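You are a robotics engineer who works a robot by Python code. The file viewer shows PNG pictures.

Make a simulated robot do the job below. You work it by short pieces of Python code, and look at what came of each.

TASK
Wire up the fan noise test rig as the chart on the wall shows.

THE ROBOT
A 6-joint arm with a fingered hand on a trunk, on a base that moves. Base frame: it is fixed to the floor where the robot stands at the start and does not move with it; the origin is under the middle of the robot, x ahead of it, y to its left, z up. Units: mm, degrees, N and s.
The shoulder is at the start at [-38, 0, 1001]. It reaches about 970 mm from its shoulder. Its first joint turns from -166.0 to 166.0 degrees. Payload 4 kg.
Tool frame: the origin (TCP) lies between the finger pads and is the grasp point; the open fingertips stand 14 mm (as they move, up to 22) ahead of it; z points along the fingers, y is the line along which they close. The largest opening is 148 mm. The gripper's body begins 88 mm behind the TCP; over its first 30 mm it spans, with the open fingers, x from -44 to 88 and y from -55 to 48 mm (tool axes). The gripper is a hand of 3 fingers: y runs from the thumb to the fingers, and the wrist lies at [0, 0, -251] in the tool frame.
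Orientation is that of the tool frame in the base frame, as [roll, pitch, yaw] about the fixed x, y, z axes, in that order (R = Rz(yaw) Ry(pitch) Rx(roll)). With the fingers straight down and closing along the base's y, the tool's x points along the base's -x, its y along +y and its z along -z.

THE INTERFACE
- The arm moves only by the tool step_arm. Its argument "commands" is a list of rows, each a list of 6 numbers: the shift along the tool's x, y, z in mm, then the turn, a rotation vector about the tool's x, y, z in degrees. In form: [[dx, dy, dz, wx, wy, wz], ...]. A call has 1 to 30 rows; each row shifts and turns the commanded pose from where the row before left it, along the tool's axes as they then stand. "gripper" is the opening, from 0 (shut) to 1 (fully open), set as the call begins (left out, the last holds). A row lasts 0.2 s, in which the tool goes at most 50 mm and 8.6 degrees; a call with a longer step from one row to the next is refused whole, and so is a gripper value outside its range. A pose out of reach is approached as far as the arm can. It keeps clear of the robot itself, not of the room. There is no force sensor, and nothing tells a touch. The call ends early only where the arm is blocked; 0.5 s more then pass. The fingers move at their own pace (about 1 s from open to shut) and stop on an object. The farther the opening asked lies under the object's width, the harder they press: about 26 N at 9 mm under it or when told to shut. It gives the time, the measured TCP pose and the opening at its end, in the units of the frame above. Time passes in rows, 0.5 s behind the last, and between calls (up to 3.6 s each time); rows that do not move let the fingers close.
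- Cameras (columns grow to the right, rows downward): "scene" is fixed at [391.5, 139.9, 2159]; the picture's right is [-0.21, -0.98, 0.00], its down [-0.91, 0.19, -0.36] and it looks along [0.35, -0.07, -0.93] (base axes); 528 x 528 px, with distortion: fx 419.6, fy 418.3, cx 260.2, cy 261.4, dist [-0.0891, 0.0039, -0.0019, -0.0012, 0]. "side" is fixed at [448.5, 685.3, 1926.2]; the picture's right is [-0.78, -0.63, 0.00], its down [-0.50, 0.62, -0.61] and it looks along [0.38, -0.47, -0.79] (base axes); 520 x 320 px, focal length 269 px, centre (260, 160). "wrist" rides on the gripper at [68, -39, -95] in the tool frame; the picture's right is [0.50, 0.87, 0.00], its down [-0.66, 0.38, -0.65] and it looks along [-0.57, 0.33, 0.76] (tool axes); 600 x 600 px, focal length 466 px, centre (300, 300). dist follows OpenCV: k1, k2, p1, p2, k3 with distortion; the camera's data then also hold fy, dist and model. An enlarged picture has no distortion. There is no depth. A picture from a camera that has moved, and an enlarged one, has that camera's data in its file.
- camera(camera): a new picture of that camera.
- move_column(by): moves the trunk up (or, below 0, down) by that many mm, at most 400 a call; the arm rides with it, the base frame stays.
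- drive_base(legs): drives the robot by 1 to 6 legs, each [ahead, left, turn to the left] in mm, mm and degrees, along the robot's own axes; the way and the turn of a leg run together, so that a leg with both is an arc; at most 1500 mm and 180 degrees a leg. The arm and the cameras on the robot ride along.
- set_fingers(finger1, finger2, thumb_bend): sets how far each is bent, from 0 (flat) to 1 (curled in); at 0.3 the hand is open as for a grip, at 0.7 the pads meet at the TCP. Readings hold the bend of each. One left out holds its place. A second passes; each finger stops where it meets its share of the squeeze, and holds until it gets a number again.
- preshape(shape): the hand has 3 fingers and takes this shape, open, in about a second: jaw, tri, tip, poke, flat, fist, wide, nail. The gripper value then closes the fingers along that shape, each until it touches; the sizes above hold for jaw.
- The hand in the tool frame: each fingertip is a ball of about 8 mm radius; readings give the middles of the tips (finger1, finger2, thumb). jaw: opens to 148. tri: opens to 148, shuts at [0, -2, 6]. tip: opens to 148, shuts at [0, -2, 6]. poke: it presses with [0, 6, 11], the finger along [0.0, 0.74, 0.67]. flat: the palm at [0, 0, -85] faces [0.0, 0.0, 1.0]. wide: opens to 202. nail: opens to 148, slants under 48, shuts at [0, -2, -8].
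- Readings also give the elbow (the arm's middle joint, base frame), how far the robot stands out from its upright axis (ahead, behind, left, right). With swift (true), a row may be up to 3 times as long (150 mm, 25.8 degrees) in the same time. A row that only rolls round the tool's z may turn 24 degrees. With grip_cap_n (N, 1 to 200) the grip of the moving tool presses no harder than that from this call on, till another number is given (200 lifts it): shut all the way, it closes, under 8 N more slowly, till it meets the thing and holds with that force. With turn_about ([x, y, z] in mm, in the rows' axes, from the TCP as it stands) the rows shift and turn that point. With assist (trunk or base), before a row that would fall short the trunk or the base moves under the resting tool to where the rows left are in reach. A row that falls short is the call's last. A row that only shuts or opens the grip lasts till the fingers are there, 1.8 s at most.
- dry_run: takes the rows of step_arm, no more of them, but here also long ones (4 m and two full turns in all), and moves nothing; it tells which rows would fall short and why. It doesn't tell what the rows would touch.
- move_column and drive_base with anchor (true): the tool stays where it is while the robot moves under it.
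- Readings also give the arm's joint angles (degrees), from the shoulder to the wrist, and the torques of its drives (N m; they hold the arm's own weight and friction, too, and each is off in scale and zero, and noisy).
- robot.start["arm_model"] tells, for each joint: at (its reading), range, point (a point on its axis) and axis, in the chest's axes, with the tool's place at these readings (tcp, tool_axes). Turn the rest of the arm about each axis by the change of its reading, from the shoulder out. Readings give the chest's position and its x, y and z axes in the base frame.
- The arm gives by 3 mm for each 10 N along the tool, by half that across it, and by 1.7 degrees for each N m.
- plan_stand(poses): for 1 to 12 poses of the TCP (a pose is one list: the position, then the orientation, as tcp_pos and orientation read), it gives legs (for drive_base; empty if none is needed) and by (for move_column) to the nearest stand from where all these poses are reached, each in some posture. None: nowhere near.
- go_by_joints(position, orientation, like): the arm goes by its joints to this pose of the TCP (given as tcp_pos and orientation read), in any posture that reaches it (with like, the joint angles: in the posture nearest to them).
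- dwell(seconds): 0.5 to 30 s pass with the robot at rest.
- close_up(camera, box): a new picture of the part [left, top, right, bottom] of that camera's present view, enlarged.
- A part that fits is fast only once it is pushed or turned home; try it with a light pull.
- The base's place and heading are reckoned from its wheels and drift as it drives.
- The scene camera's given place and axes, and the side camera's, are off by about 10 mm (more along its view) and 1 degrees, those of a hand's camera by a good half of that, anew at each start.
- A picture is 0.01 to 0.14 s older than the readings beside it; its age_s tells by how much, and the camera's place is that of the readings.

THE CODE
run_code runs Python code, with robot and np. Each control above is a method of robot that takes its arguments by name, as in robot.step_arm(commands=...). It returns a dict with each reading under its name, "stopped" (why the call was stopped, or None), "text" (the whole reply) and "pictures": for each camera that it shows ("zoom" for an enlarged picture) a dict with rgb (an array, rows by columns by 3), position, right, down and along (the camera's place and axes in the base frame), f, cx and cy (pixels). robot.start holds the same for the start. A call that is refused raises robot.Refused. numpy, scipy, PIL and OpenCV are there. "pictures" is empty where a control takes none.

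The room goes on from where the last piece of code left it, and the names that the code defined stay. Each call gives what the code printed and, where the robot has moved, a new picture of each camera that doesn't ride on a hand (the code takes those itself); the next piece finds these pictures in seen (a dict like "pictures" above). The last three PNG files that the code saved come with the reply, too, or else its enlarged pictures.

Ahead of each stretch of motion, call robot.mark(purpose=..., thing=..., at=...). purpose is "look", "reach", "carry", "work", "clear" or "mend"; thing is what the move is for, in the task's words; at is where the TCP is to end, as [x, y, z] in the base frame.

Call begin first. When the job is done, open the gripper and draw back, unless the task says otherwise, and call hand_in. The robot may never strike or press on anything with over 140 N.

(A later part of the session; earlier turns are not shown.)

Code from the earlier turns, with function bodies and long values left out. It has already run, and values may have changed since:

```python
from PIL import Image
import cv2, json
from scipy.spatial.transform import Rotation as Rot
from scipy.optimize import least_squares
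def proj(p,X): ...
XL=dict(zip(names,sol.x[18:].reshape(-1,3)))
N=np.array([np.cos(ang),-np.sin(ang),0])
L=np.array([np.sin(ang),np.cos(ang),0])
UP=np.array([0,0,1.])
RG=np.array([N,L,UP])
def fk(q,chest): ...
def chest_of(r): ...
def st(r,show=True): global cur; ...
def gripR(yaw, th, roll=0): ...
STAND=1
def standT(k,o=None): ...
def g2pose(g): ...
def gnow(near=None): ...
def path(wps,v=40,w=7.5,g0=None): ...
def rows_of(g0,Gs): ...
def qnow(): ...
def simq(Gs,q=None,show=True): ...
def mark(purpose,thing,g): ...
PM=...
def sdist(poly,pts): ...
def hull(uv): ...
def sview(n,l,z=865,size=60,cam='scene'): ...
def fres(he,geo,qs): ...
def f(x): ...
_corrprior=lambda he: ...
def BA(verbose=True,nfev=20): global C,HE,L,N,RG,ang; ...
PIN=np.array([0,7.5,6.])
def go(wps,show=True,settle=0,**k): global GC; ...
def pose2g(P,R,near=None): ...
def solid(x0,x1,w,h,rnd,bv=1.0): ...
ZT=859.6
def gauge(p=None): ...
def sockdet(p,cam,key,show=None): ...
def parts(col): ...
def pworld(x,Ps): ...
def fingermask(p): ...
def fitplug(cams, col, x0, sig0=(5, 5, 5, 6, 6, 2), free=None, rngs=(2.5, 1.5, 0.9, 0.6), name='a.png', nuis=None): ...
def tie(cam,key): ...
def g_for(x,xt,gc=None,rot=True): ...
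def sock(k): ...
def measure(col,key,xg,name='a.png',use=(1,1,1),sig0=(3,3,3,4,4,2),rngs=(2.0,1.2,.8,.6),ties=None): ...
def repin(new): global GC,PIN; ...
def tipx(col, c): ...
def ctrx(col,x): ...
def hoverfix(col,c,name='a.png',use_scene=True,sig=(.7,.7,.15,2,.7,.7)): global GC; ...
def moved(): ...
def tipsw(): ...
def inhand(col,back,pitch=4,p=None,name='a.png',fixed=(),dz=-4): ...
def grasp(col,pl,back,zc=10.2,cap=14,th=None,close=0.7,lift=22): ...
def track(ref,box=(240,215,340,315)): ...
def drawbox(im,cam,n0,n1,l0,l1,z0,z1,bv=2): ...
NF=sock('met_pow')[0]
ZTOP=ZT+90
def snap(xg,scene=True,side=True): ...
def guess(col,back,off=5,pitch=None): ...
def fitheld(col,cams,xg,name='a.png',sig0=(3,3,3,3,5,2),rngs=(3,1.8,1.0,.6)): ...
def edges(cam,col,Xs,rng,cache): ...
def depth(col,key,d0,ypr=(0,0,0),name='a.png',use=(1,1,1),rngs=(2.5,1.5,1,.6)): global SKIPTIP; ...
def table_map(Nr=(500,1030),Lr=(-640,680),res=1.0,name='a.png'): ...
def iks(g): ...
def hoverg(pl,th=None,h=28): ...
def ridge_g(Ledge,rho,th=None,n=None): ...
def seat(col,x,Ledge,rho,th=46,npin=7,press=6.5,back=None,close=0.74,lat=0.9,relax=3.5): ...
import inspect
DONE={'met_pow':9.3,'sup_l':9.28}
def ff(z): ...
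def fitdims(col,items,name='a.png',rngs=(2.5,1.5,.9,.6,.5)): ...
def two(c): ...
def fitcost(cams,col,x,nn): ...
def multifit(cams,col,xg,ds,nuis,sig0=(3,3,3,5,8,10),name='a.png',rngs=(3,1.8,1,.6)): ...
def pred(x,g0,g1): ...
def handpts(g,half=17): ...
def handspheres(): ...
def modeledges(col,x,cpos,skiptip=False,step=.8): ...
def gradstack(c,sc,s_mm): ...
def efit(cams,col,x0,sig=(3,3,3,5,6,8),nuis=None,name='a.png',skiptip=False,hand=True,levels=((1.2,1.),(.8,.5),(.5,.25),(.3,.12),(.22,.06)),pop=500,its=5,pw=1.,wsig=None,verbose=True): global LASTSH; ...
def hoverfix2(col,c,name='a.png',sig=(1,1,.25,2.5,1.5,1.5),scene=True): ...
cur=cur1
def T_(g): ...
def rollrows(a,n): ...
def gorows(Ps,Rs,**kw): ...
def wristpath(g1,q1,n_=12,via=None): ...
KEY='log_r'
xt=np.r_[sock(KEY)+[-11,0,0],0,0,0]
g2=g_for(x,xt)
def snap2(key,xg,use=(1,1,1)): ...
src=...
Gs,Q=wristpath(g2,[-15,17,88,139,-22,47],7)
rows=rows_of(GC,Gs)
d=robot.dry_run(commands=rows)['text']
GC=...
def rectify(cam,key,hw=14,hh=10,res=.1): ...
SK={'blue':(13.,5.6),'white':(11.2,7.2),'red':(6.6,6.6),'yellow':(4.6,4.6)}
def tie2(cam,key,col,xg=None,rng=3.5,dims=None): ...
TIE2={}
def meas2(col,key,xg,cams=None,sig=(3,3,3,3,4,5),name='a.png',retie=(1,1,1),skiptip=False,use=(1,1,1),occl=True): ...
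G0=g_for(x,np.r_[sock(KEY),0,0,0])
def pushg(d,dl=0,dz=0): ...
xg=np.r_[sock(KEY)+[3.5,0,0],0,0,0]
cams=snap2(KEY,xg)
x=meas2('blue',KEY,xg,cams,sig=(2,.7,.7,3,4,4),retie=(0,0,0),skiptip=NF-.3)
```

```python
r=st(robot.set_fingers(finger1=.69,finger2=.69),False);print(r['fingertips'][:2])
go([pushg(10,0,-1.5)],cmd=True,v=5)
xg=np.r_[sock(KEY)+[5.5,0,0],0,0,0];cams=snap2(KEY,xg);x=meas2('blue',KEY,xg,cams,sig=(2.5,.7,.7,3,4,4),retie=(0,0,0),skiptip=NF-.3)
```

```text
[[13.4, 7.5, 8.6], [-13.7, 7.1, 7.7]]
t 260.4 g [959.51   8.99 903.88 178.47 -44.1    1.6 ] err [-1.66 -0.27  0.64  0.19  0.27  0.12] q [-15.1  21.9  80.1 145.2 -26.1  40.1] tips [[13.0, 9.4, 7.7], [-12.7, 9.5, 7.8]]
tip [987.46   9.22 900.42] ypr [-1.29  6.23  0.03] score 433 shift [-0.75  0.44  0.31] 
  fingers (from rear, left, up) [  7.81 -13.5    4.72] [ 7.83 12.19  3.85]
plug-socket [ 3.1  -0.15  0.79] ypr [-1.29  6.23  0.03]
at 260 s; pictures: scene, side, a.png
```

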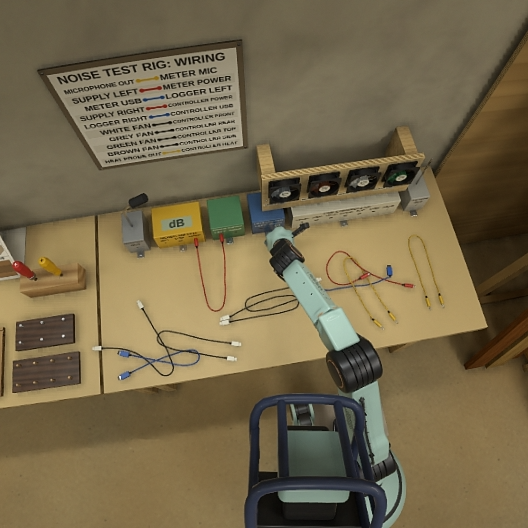

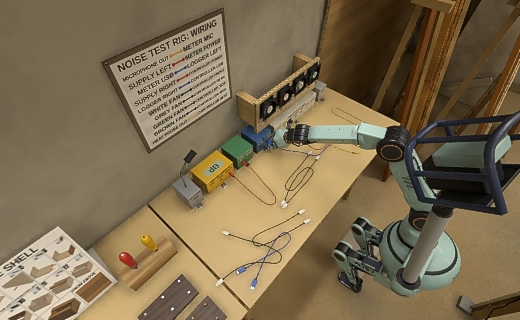

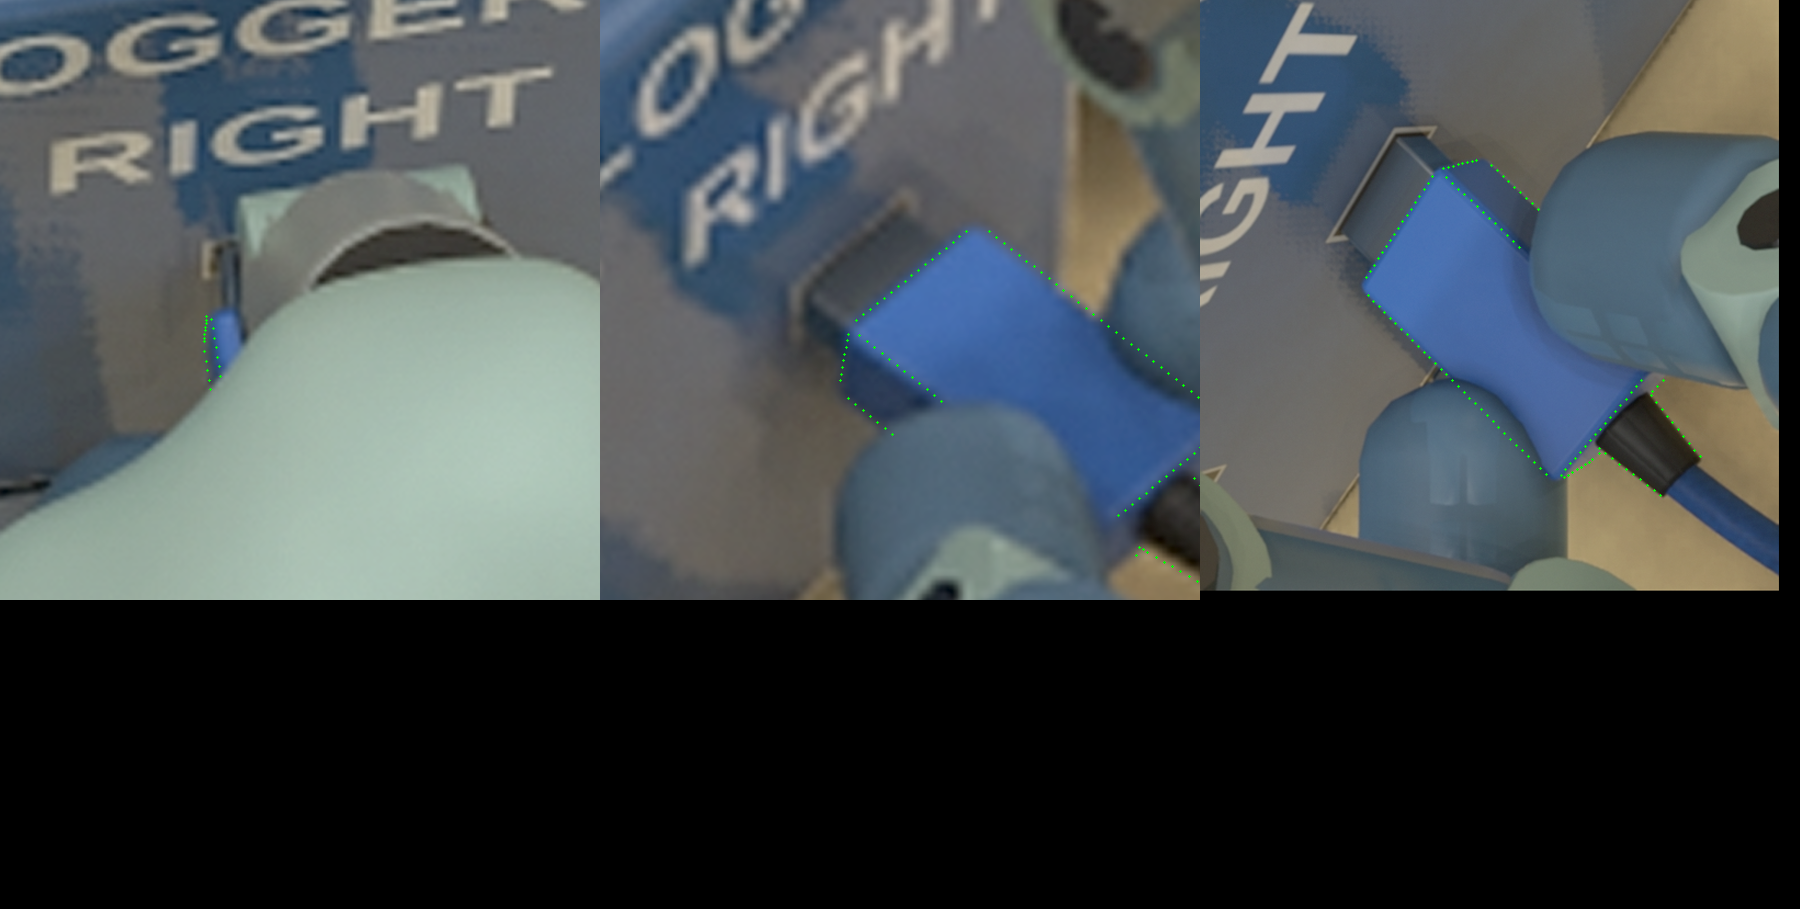

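```python
go([pushg(11,0,2.2)],cmd=True,v=5,show=False)
r=st(robot.set_fingers(finger1=.725,finger2=.725),False);print(r['fingertips'][:2])
go([pushg(16,0,4.5)],cmd=True,v=5)
xg=np.r_[sock(KEY)+[6,0,0],0,0,0];cams=snap2(KEY,xg);x=meas2('blue',KEY,xg,cams,sig=(2.5,.7,.7,3,4,4),retie=(0,0,0),skiptip=NF-.3)
```

```text
[[14.5, 4.2, 7.6], [-13.5, 3.8, 7.4]]
t 263.0 g [966.6   10.08 910.47 178.57 -44.3    1.5 ] err [-0.57  0.82  1.23  0.29  0.07  0.02] q [-14.9  22.5  77.8 147.3 -27.3  37.6] tips [[10.8, 3.7, 6.2], [-11.1, 3.0, 5.2]]
tip [988.96   9.94 900.15] ypr [ 4.37 -2.05 -1.36] score 170 shift [-0.55 -1.07 -0.63] 
  fingers (from rear, left, up) [ 14.82 -10.42  11.47] [16.81 11.39 12.69]
plug-socket [4.59 0.57 0.51] ypr [ 4.37 -2.05 -1.36]
at 263 s; pictures: scene, side, a.png
```

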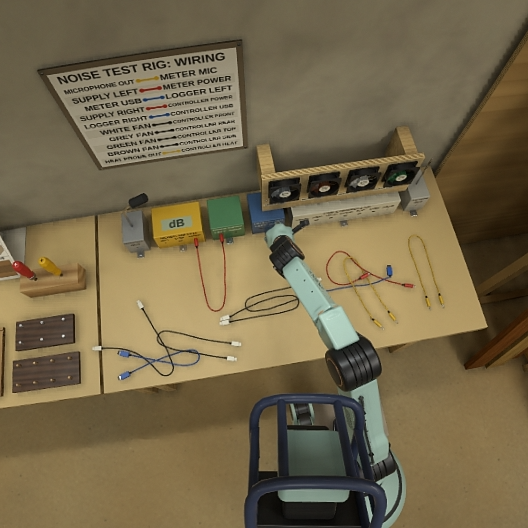

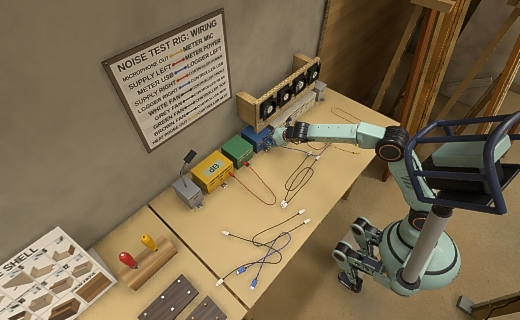

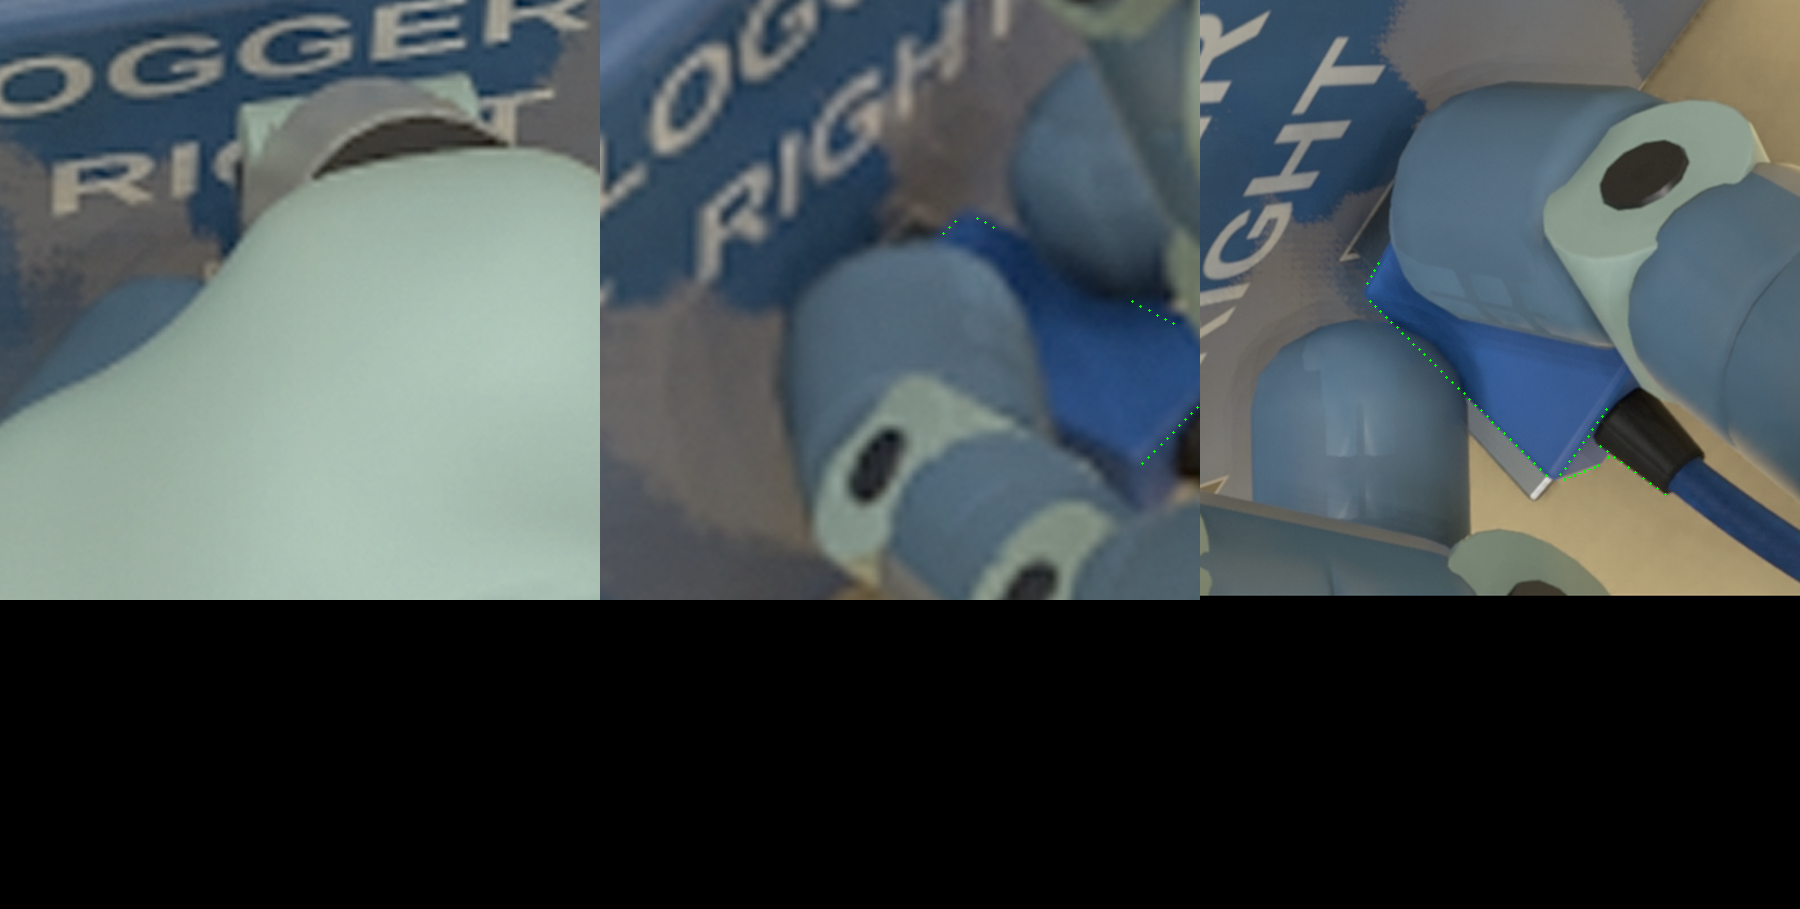

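```python
mark('work','blue cable plug into LOGGER RIGHT',(943,9.4,898.5,180,-45,0))
r=st(robot.set_fingers(finger1=.635,finger2=.635),False)
go([(952,9.5,906,179.5,-44.6,.6),(943.5,9.6,898.5,180,-45,0)],cmd=True,v=9)
xg=np.r_[sock(KEY)+[4.5,0,0],0,2,0];cams=snap2(KEY,xg);x=meas2('blue',KEY,xg,cams,sig=(2,.7,.7,3,4,4),retie=(0,0,0),skiptip=NF-.3)
```

```text
t 265.3 g [945.25   9.74 897.96 179.97 -44.6    0.1 ] err [ 1.75  0.14 -0.54 -0.03  0.4   0.1 ] q [-14.5  19.4  85.5 145.7 -21.7  39.9] tips [[19.4, 9.7, 5.9], [-19.0, 9.2, 6.5]]
tip [988.84   9.34 899.38] ypr [ 5.25 -3.05  1.31] score 721 shift [-1.03 -1.13 -0.27] 
  fingers (from rear, left, up) [-11.28 -15.94  -5.31] [-6.97 22.22 -6.1 ]
plug-socket [ 4.47 -0.03 -0.25] ypr [ 5.25 -3.05  1.31]
at 265 s; pictures: scene, side, a.png
```

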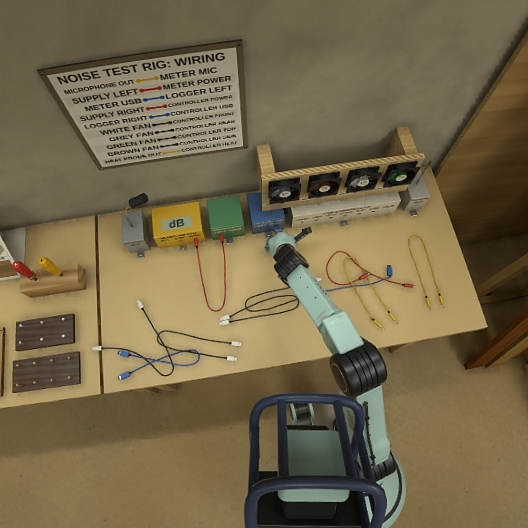

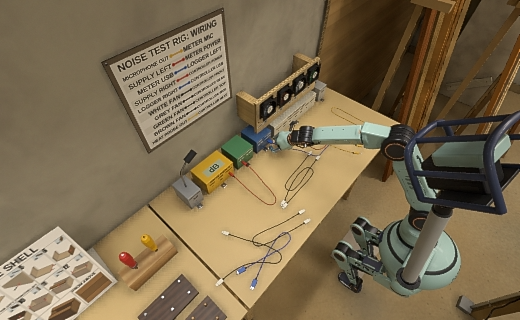

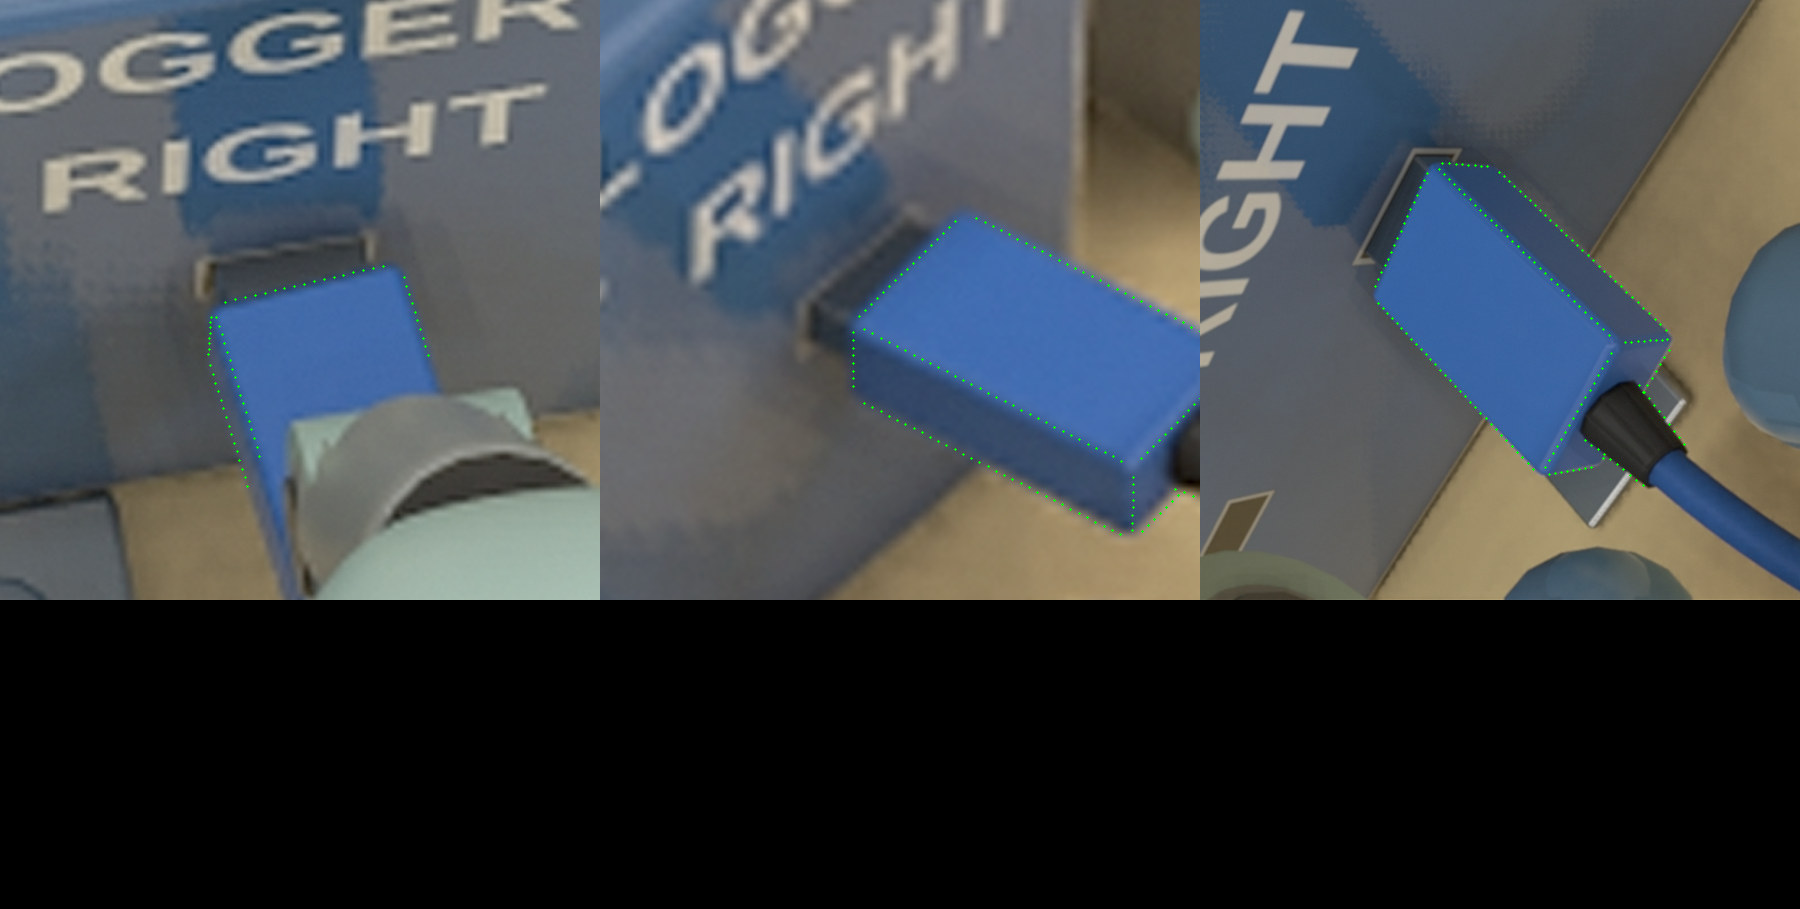

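```python
r=st(robot.set_fingers(finger1=.69,finger2=.69),False);print(r['fingertips'][:2],tipsw()-sock(KEY))
go([GC+[3,0,1,0,0,0],GC+[15,.3,4.8,0,0,0]],cmd=True,v=5)
xg=np.r_[sock(KEY)+[7,0,0],0,0,0];cams=snap2(KEY,xg);x=meas2('blue',KEY,xg,cams,sig=(2,.7,.7,3,4,4),retie=(0,0,0),skiptip=NF-.3)
```

```text
[[8.2, 3.4, 5.9], [-8.3, 4.4, 6.9]] [[-38.82  -7.87   0.9 ]
 [-38.84   8.63  -0.54]]
t 268.2 g [954.02   8.7  905.06 180.07 -44.6    0.1 ] err [-4.48 -1.2   1.76  0.07  0.4   0.1 ] q [-14.3  20.6  82.2 148.3 -23.4  37. ] tips [[10.2, 13.0, 8.9], [-9.2, -0.8, 6.1]]
tip [993.02   9.57 900.09] ypr [ 3.11 -0.26 -0.56] score 371 shift [ 0.36  0.24 -0.01] 
  fingers (from rear, left, up) [-4.63 -8.62 -1.21] [ 4.2  10.25 10.66]
plug-socket [8.66 0.2  0.46] ypr [ 3.11 -0.26 -0.56]
at 268 s; pictures: scene, side, a.png
```

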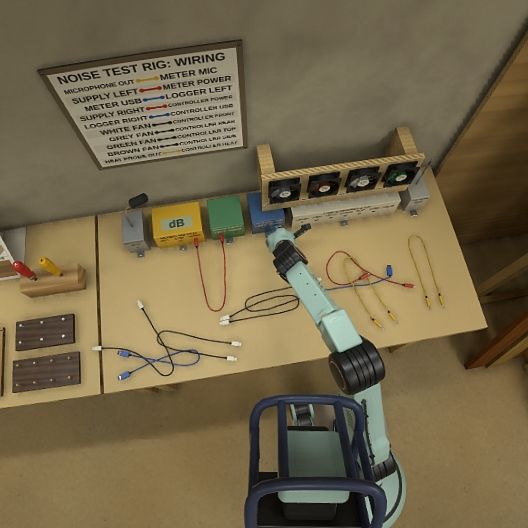

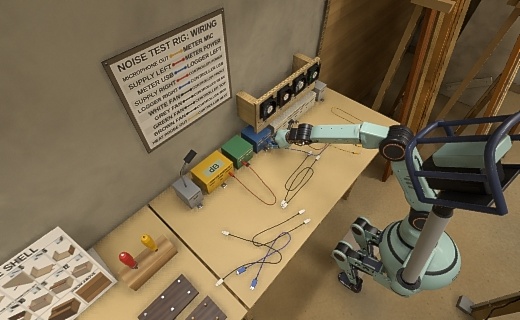

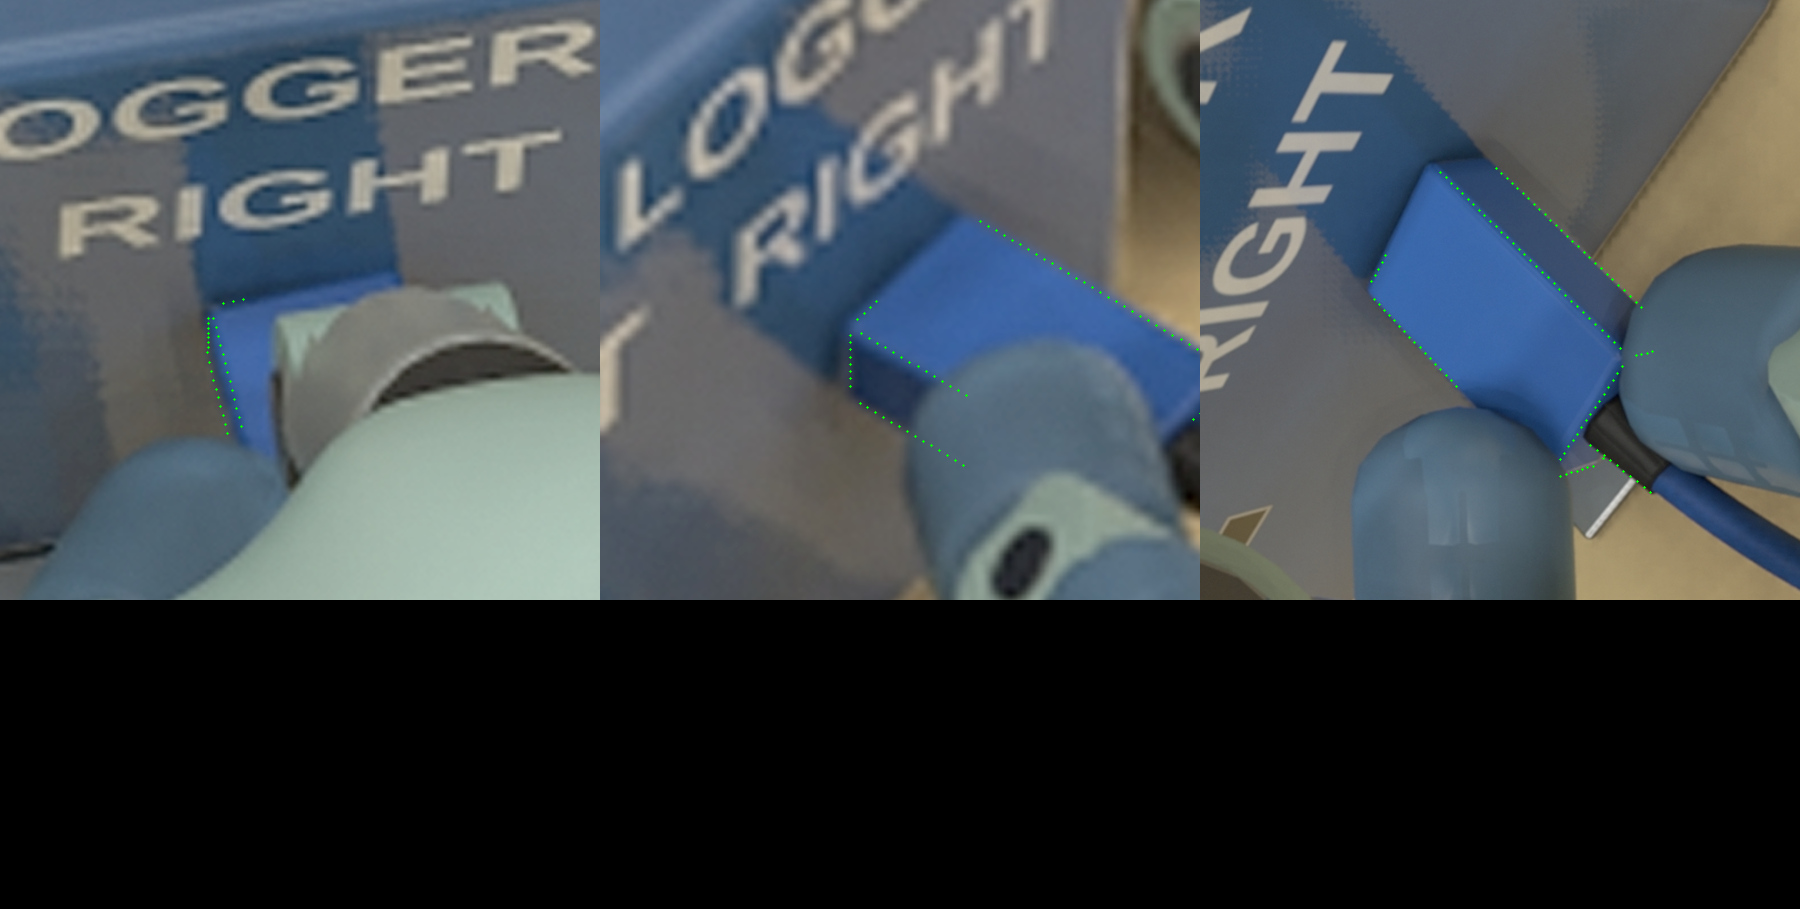

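```python
go([GC+[0.5,3.5,-1,0,0,0]],cmd=True,v=4)
xg=np.r_[sock(KEY)+[8.8,0,0],1,0,0];cams=snap2(KEY,xg);x=meas2('blue',KEY,xg,cams,sig=(1.5,.7,.7,3,4,4),retie=(0,0,0),skiptip=NF+1)
```

```text
t 269.0 g [953.91  10.07 901.67 179.77 -44.4    0.3 ] err [-5.09 -3.33 -0.63 -0.23  0.6   0.3 ] q [-14.6  20.9  82.2 147.6 -23.7  37.9] tips [[8.9, 10.0, 5.0], [-9.4, 11.0, 7.4]]
tip [993.26   9.03 899.07] ypr [-0.7  -1.61 -2.36] score 622 shift [-0.32 -0.69 -0.72] 
  fingers (from rear, left, up) [-5.68 -9.03 -0.67] [-4.8   9.35 -2.4 ]
plug-socket [ 8.89 -0.35 -0.57] ypr [-0.7  -1.61 -2.36]
at 269 s; pictures: scene, side, a.png
```

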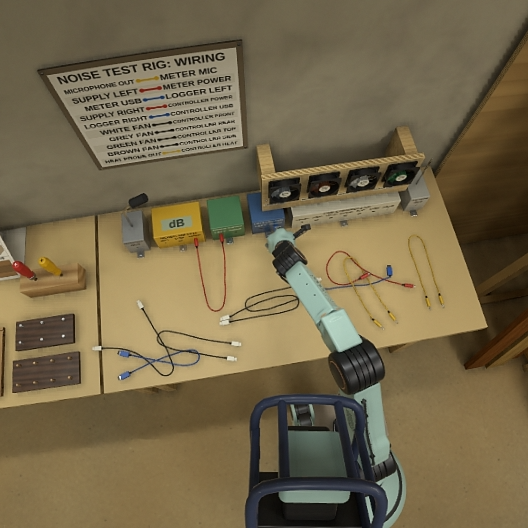

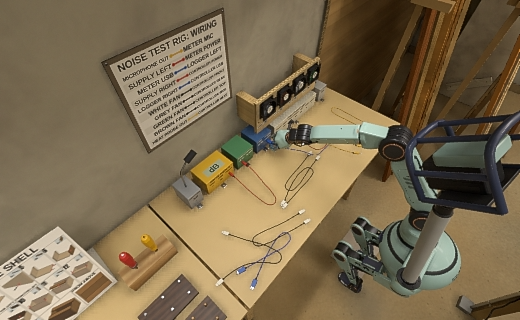

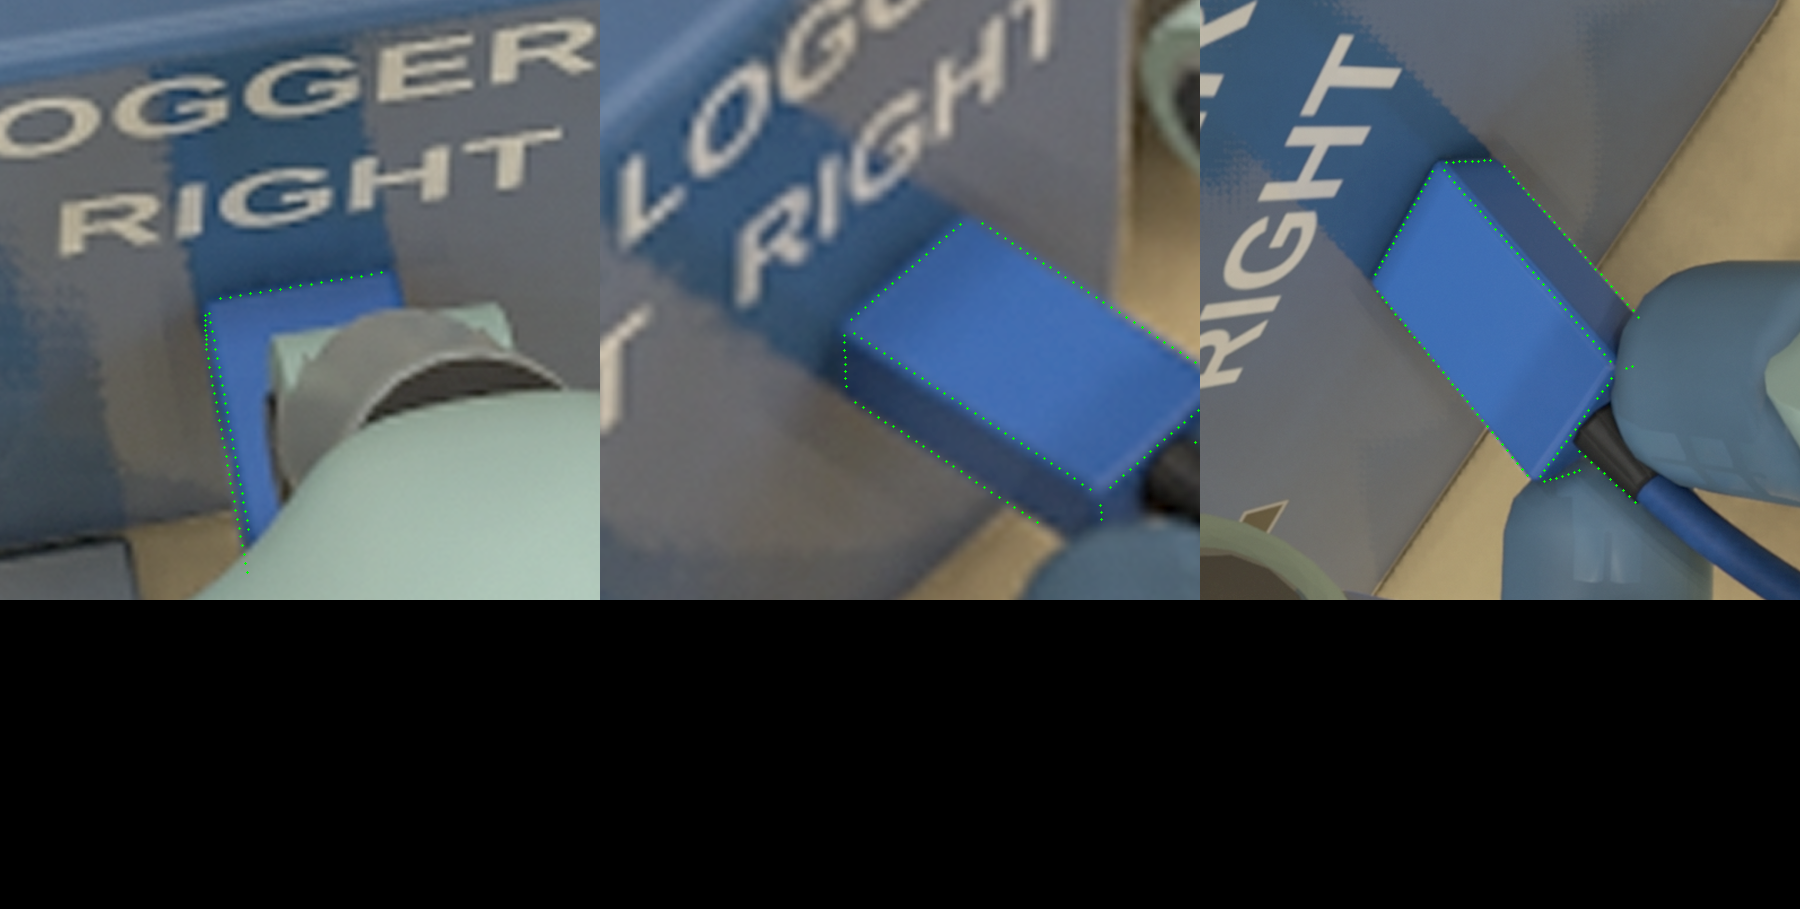

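```python
DONE['log_r']=8.9
t=table_map((560,1000),(-520,-60),0.45,'a.png')
```

```text
at 269 s; pictures: a.png
```

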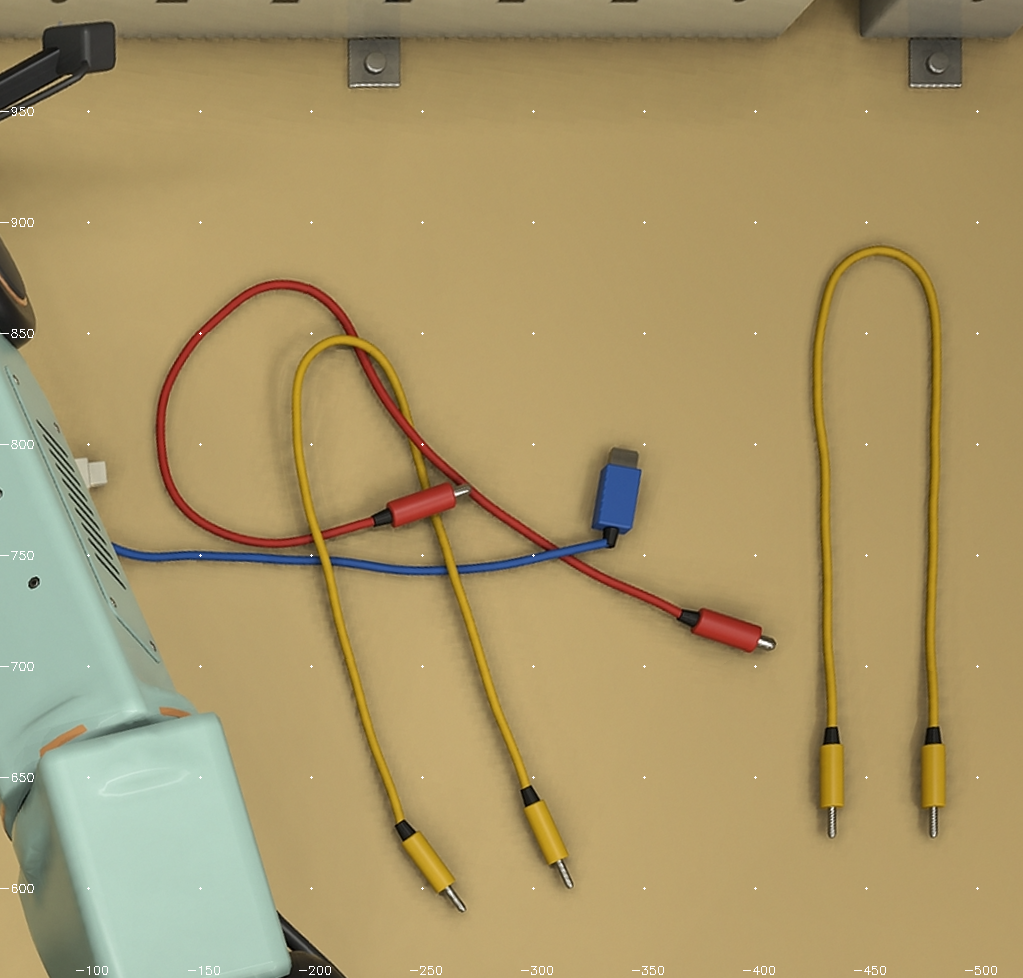

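```python
if 'gripR_F' not in globals():
    gripR_F=gripR;FLIP=np.diag([-1.,-1,1]);Pc,Rc=g2pose(GC)
    def gripR(yaw,th,roll=0): return gripR_F(yaw,th,roll)@FLIP
    def pose2g(P,R,near=None):
        Rf=R@FLIP;s=Rf[:,0];f=np.cross(s,UP);f/=np.linalg.norm(f);yaw=np.degrees(np.arctan2(f@L,f@N))
        if near is not None: yaw+=360*np.round((near-yaw)/360)
        roll=np.degrees(np.arcsin(s[2]));z=Rot.from_rotvec(-f*np.radians(roll)).apply(Rf[:,2])
        return np.r_[RG@(P+R@PIN),yaw,np.degrees(np.arctan2(z@f,-z[2])),roll]
    GC=pose2g(Pc,Rc,0)
print(GC,gnow(0))
def gsing(p,near=0,roll=0):
    ch=chest_of(cur);Rz,t=standT(STAND)
    def G(a_): P,R,_=fk(np.r_[a_[:3],90,0,a_[3]],ch);return pose2g(Rz@P+t,Rz@R,near)
    s=least_squares(lambda a_:G(a_)[[0,1,2,5]]-np.r_[p,roll],[0,20,85,90]);return G(s.x)
def plan(wps,v=40,w=7.5,show=True):
    # a waypoint given as ('S',n,l,z) is the stretched wrist; rows are tried dry
    best=None
    for dv,dt in ((1,0),(.9,0),(.8,0),(.9,.4),(.9,-.4),(.7,0),(.8,.6),(.8,-.6),(.6,0),(.7,.8),(.7,-.8),(.5,0)):
        W_=[];prev=GC[3];sing=False
        for g in wps:
            if isinstance(g[0],str): g=gsing(g[1:4],prev)+[0,0,0,0,dt,0];sing=True
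            g=np.r_[g,np.zeros(6-len(g))].astype(float);W_.append(g);prev=g[3]
        g0,Gs=path(W_,v=v,w=w*dv,g0=GC.copy());rows=rows_of(g0,Gs);k=max(0,len(rows)-30);keep=list(range(1,2*k,2))+list(range(2*k,len(Gs)))
        d=robot.dry_run(commands=rows_of(g0,Gs[keep]))['text']
        if d.startswith('every') or not sing: break
    if show: print(len(rows),'rows',dv,dt,d.split('\n')[0][:250],[g.round(1) for g,o in zip(W_,wps) if isinstance(o[0],str)])
    return Gs,d.startswith('every')
def run(Gs,settle=0,show=True,**kw):
    global GC
    rows=rows_of(GC,Gs)+[[0]*6]*settle;ok=True
    for i in range(0,len(rows),30):
        r=st(robot.step_arm(commands=rows[i:i+30],**kw),False)
        if r['stopped'] or 'out of reach' in r['text']: print('SHORT',r['stopped'],[s for s in r['text'].split('\n') if 'reach' in s]);ok=False;break
    GC=Gs[-1].copy() if ok else gnow(Gs[-1][3]);g=gnow(GC[3])
    if show: print('t',r['time'],'g',g,'err',g-GC,'q',qnow(),'tips',r['fingertips'][:2])
    return ok
def clearance(Gs,half=18):
    w=[]
    for g in Gs:
        for nm,p,r_ in handpts(g,half):
            d=[(p[2]-ZT-r_,'table')];d.append((max(NF-p[0],p[2]-ZTOP)-r_,'device'))
            d.append((max(1019.3-p[0],p[1]-60,-450-p[1],p[2]-1150)-r_,'panel'));d.append((max(994.3-p[0],1033-p[2],p[1]-35,-425-p[1],p[2]-1130)-r_,'fans'))
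            w+=[(round(a_,1),b_,nm) for a_,b_ in d]
    w.sort();o=[];[o.append(e) for e in w if e[1:] not in [u[1:] for u in o]];return o[:4]
def scanplug(col,c,name='b.png',sig=(4,4,.4,6,2,1.5),side=True,size=36):
    cams=[sview(c[0],c[1],865,size)]+([sview(c[0],c[1],865,30,'side')] if side else [])
    x=efit(cams,col,tipx(col,c),sig=sig,name=name,verbose=False);print(col,ctrx(col,x),'z',round(x[2]-ZT,1),x[4:]);return ctrx(col,x)
PM['yellow']['b']=(28,9.9,9.9)
pl=scanplug('yellow',(613,-252,-141));TH=45
gh=hoverg(pl,h=26);print(iks(gh))
wps=[GC+[-22,0,22,0,0,0],(850,-40,965,-35,44,0),(680,-190,945,-115,42,0),gh]
Gs,ok=plan(wps,v=45);Q,E=simq(Gs);print(clearance(Gs[2:]))
```

```text
[959.   13.4 902.3  -0.   45.    0. ] [953.91  10.07 901.67  -0.23  44.4   -0.3 ]
yellow [ 612.45 -252.48 -144.1 ] z 5.0 [0.57 0.09]
[[3, 18, 90, -26, 96, -33], [3, 18, 90, 154, -96, 147]]
22 rows 1 0 every row is in reach []
n 22 end q [  3.  18.  90. 154. -96. 147.] min [-24.  10.  84. 126. -96.  38.] max [  3.  18.  91. 154. -24. 147.] step [ 3.  6.  5.  7.  6. 12.] err 0.0
[(np.float64(14.0), 'table', 'tipL'), (np.float64(14.0), 'table', 'tipR'), (np.float64(16.8), 'table', 'dipL'), (np.float64(16.8), 'table', 'dipR')]
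at 269 s; pictures: scene, side, b.png
```

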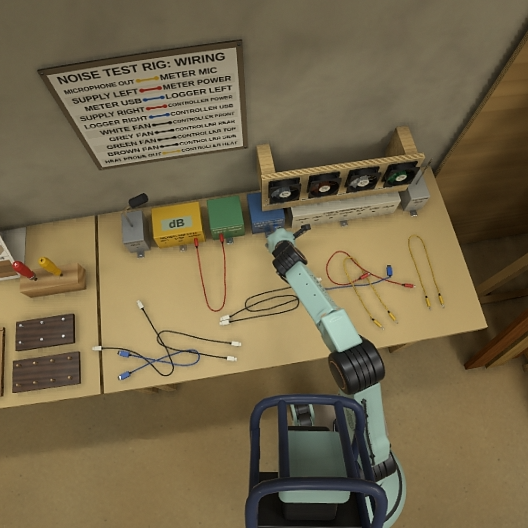

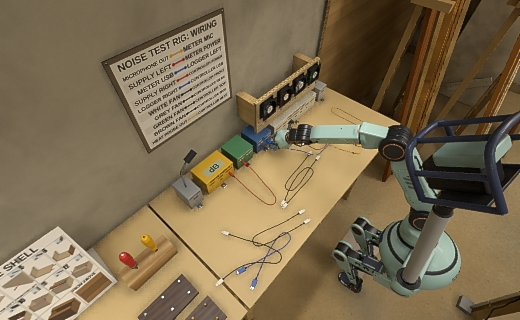

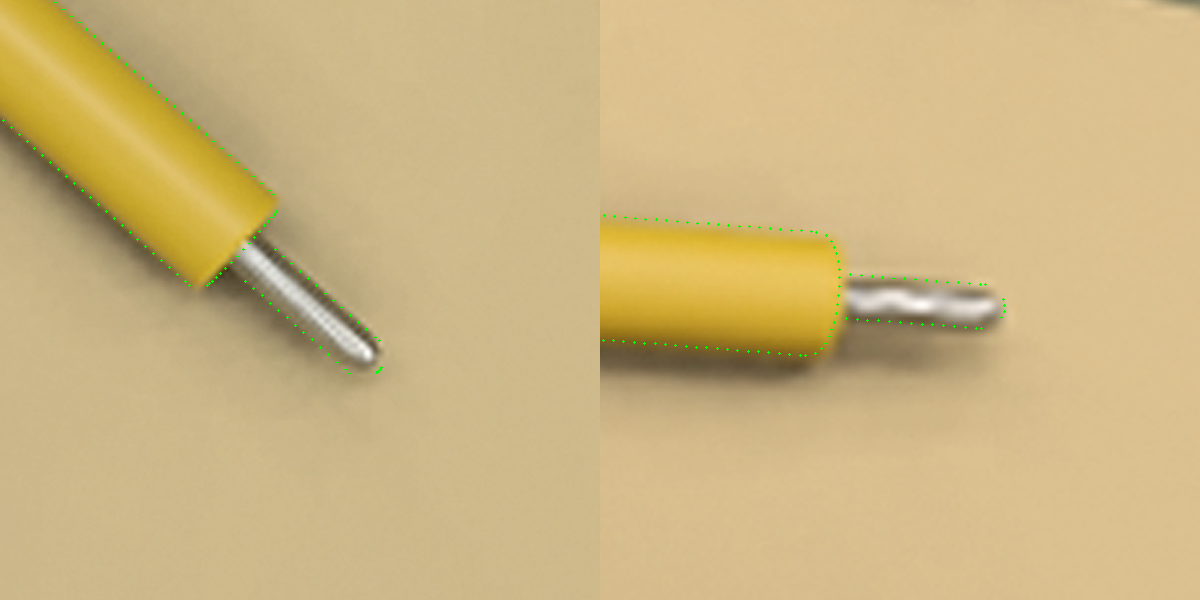

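```python
import inspect
g1=GC+[-12,-2,-3,0,0,0]
mark('clear','blue plug in LOGGER RIGHT',g1)
go([g1],cmd=True,v=10)
st(robot.set_fingers(finger1=.635,finger2=.635),False)
print(tipsw(),cur['bend'])
s_=sock('log_r');xg=np.r_[s_+[8.9,0,0],0,0,0]
x=meas2('blue','log_r',xg,sig=(1.5,1,1,2,2,2),skiptip=NF-.3)
```

```text
t 269.8 g [945.65  11.74 897.96   0.07  44.6   -0.2 ] err [-1.35  0.34 -1.34  0.07 -0.4  -0.2 ] q [-14.8  19.6  85.1 145.2 -22.   40.5] tips [[8.9, -1.1, 5.2], [-8.9, -4.6, 3.4]]
[[945.16  -8.34 897.98]
 [945.54  27.76 898.2 ]] [0.63, 0.63, 1.0]
code165:15: RuntimeWarning: invalid value encountered in sqrt
  na,nb=cc(okf,a_),cc(okf,b_);sco=(cc(g*okf,b_)/(nb+30)-cc(g*okf,a_)/(na+30)*(nb/(nb+30))/(na/(na+30)+1e-6))*np.sqrt(np.minimum(na/a_.sum(),nb/b_.sum()))
tie 0 [1.8 2.9] nan; tie 1 [1.6 3. ] nan; tie 2 [1.3 2.6] nan; tip [992.36   8.15 896.7 ] ypr [ 1.49 -2.59  0.27] score 693 shift [-0.65 -0.45 -0.49] 
  fingers (from rear, left, up) [-11.86 -15.7   -1.32] [-10.55  20.38  -1.21]
plug-socket [ 8.   -1.23 -2.93] ypr [ 1.49 -2.59  0.27]
at 271 s; pictures: scene, side, a.png
```

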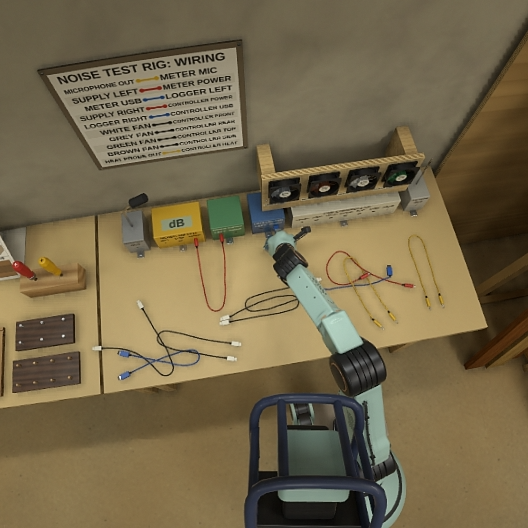

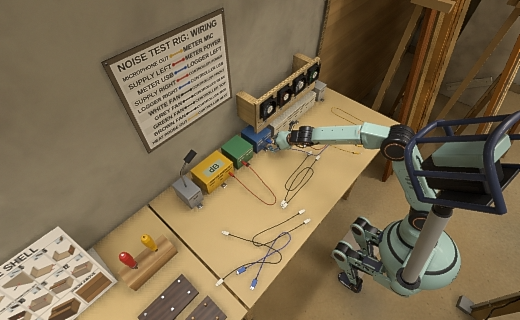

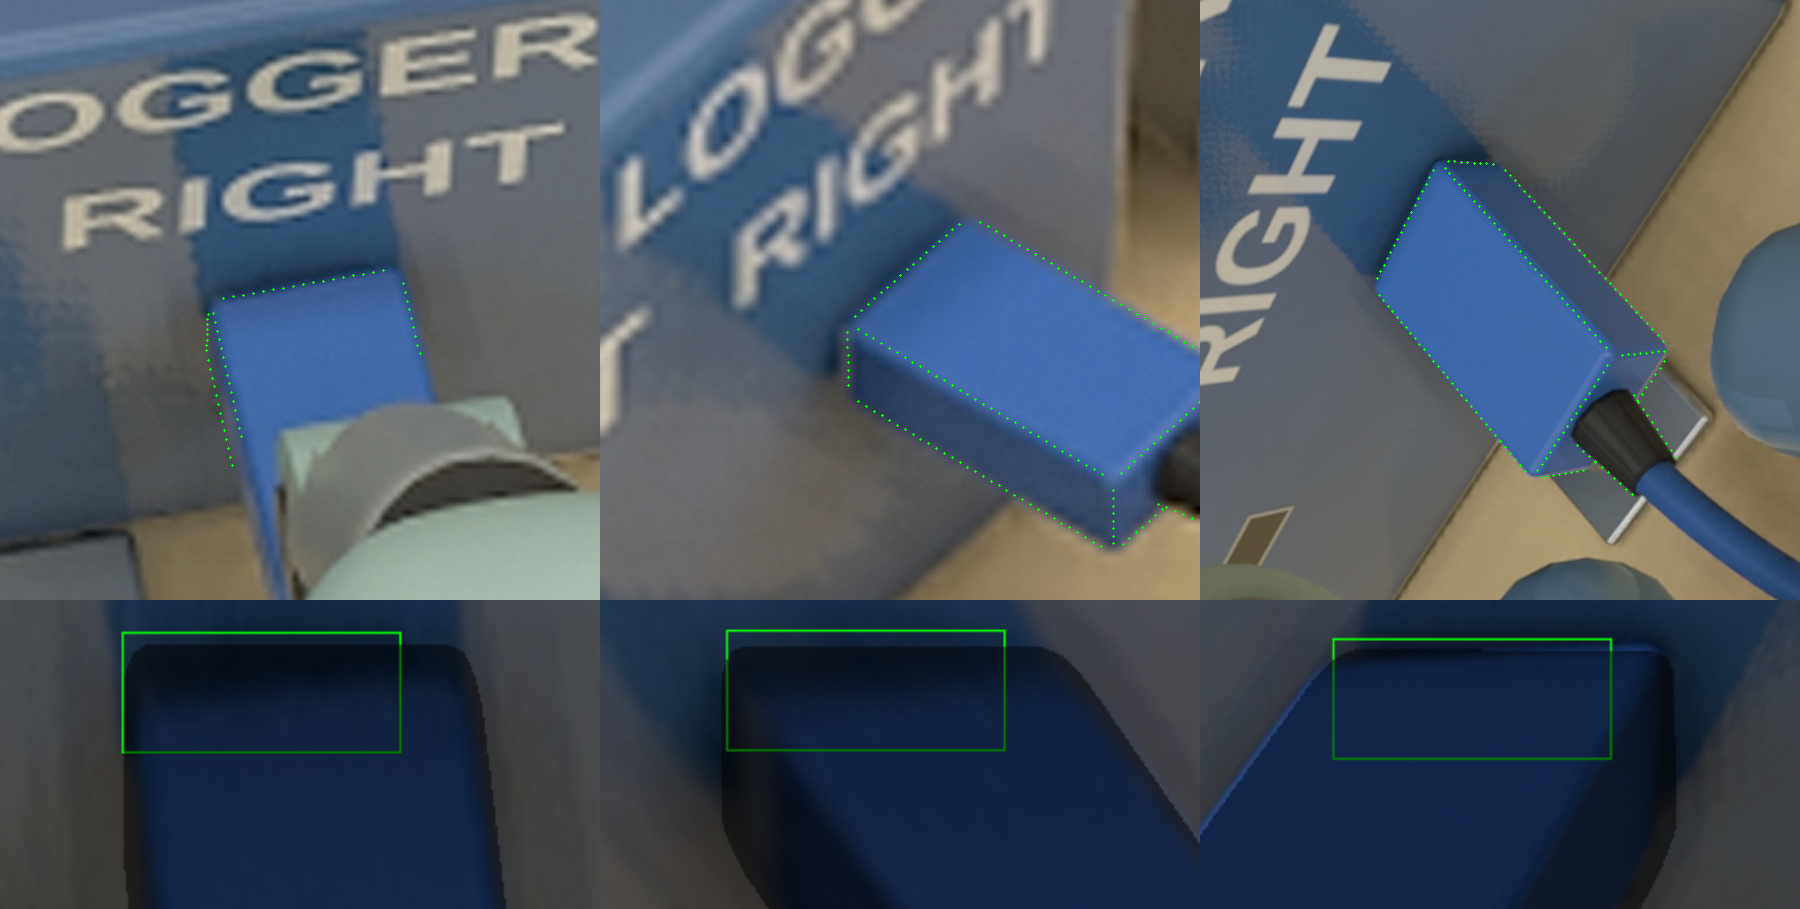

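```python
table_map((520,1030),(-600,60),0.45,'a.png')
pl=scanplug('yellow',(612.45,-252.48,-144.1))
gh=hoverg(pl,h=26)
wps=[GC+[-22,0,22,0,0,0],(850,-40,965,-35,44,0),(680,-190,945,-115,42,0),gh]
Gs,ok=plan(wps);print(ok,gh);simq(Gs);print(clearance(Gs))
```

```text
yellow [ 612.44 -252.48 -144.08] z 5.0 [0.61 0.17]
23 rows 1 0 every row is in reach []
True [ 625.4  -243.1   885.6  -144.08   45.      0.  ]
n 23 end q [  3.  18.  90. 154. -96. 147.] min [-24.   9.  87. 126. -96.  41.] max [  3.  18.  92. 154. -22. 147.] step [ 3.  5.  4.  7.  6. 12.] err 0.0
[(np.float64(14.0), 'table', 'tipL'), (np.float64(14.0), 'table', 'tipR'), (np.float64(16.8), 'table', 'dipL'), (np.float64(16.8), 'table', 'dipR')]
at 271 s; pictures: scene, side, a.png, b.png
```

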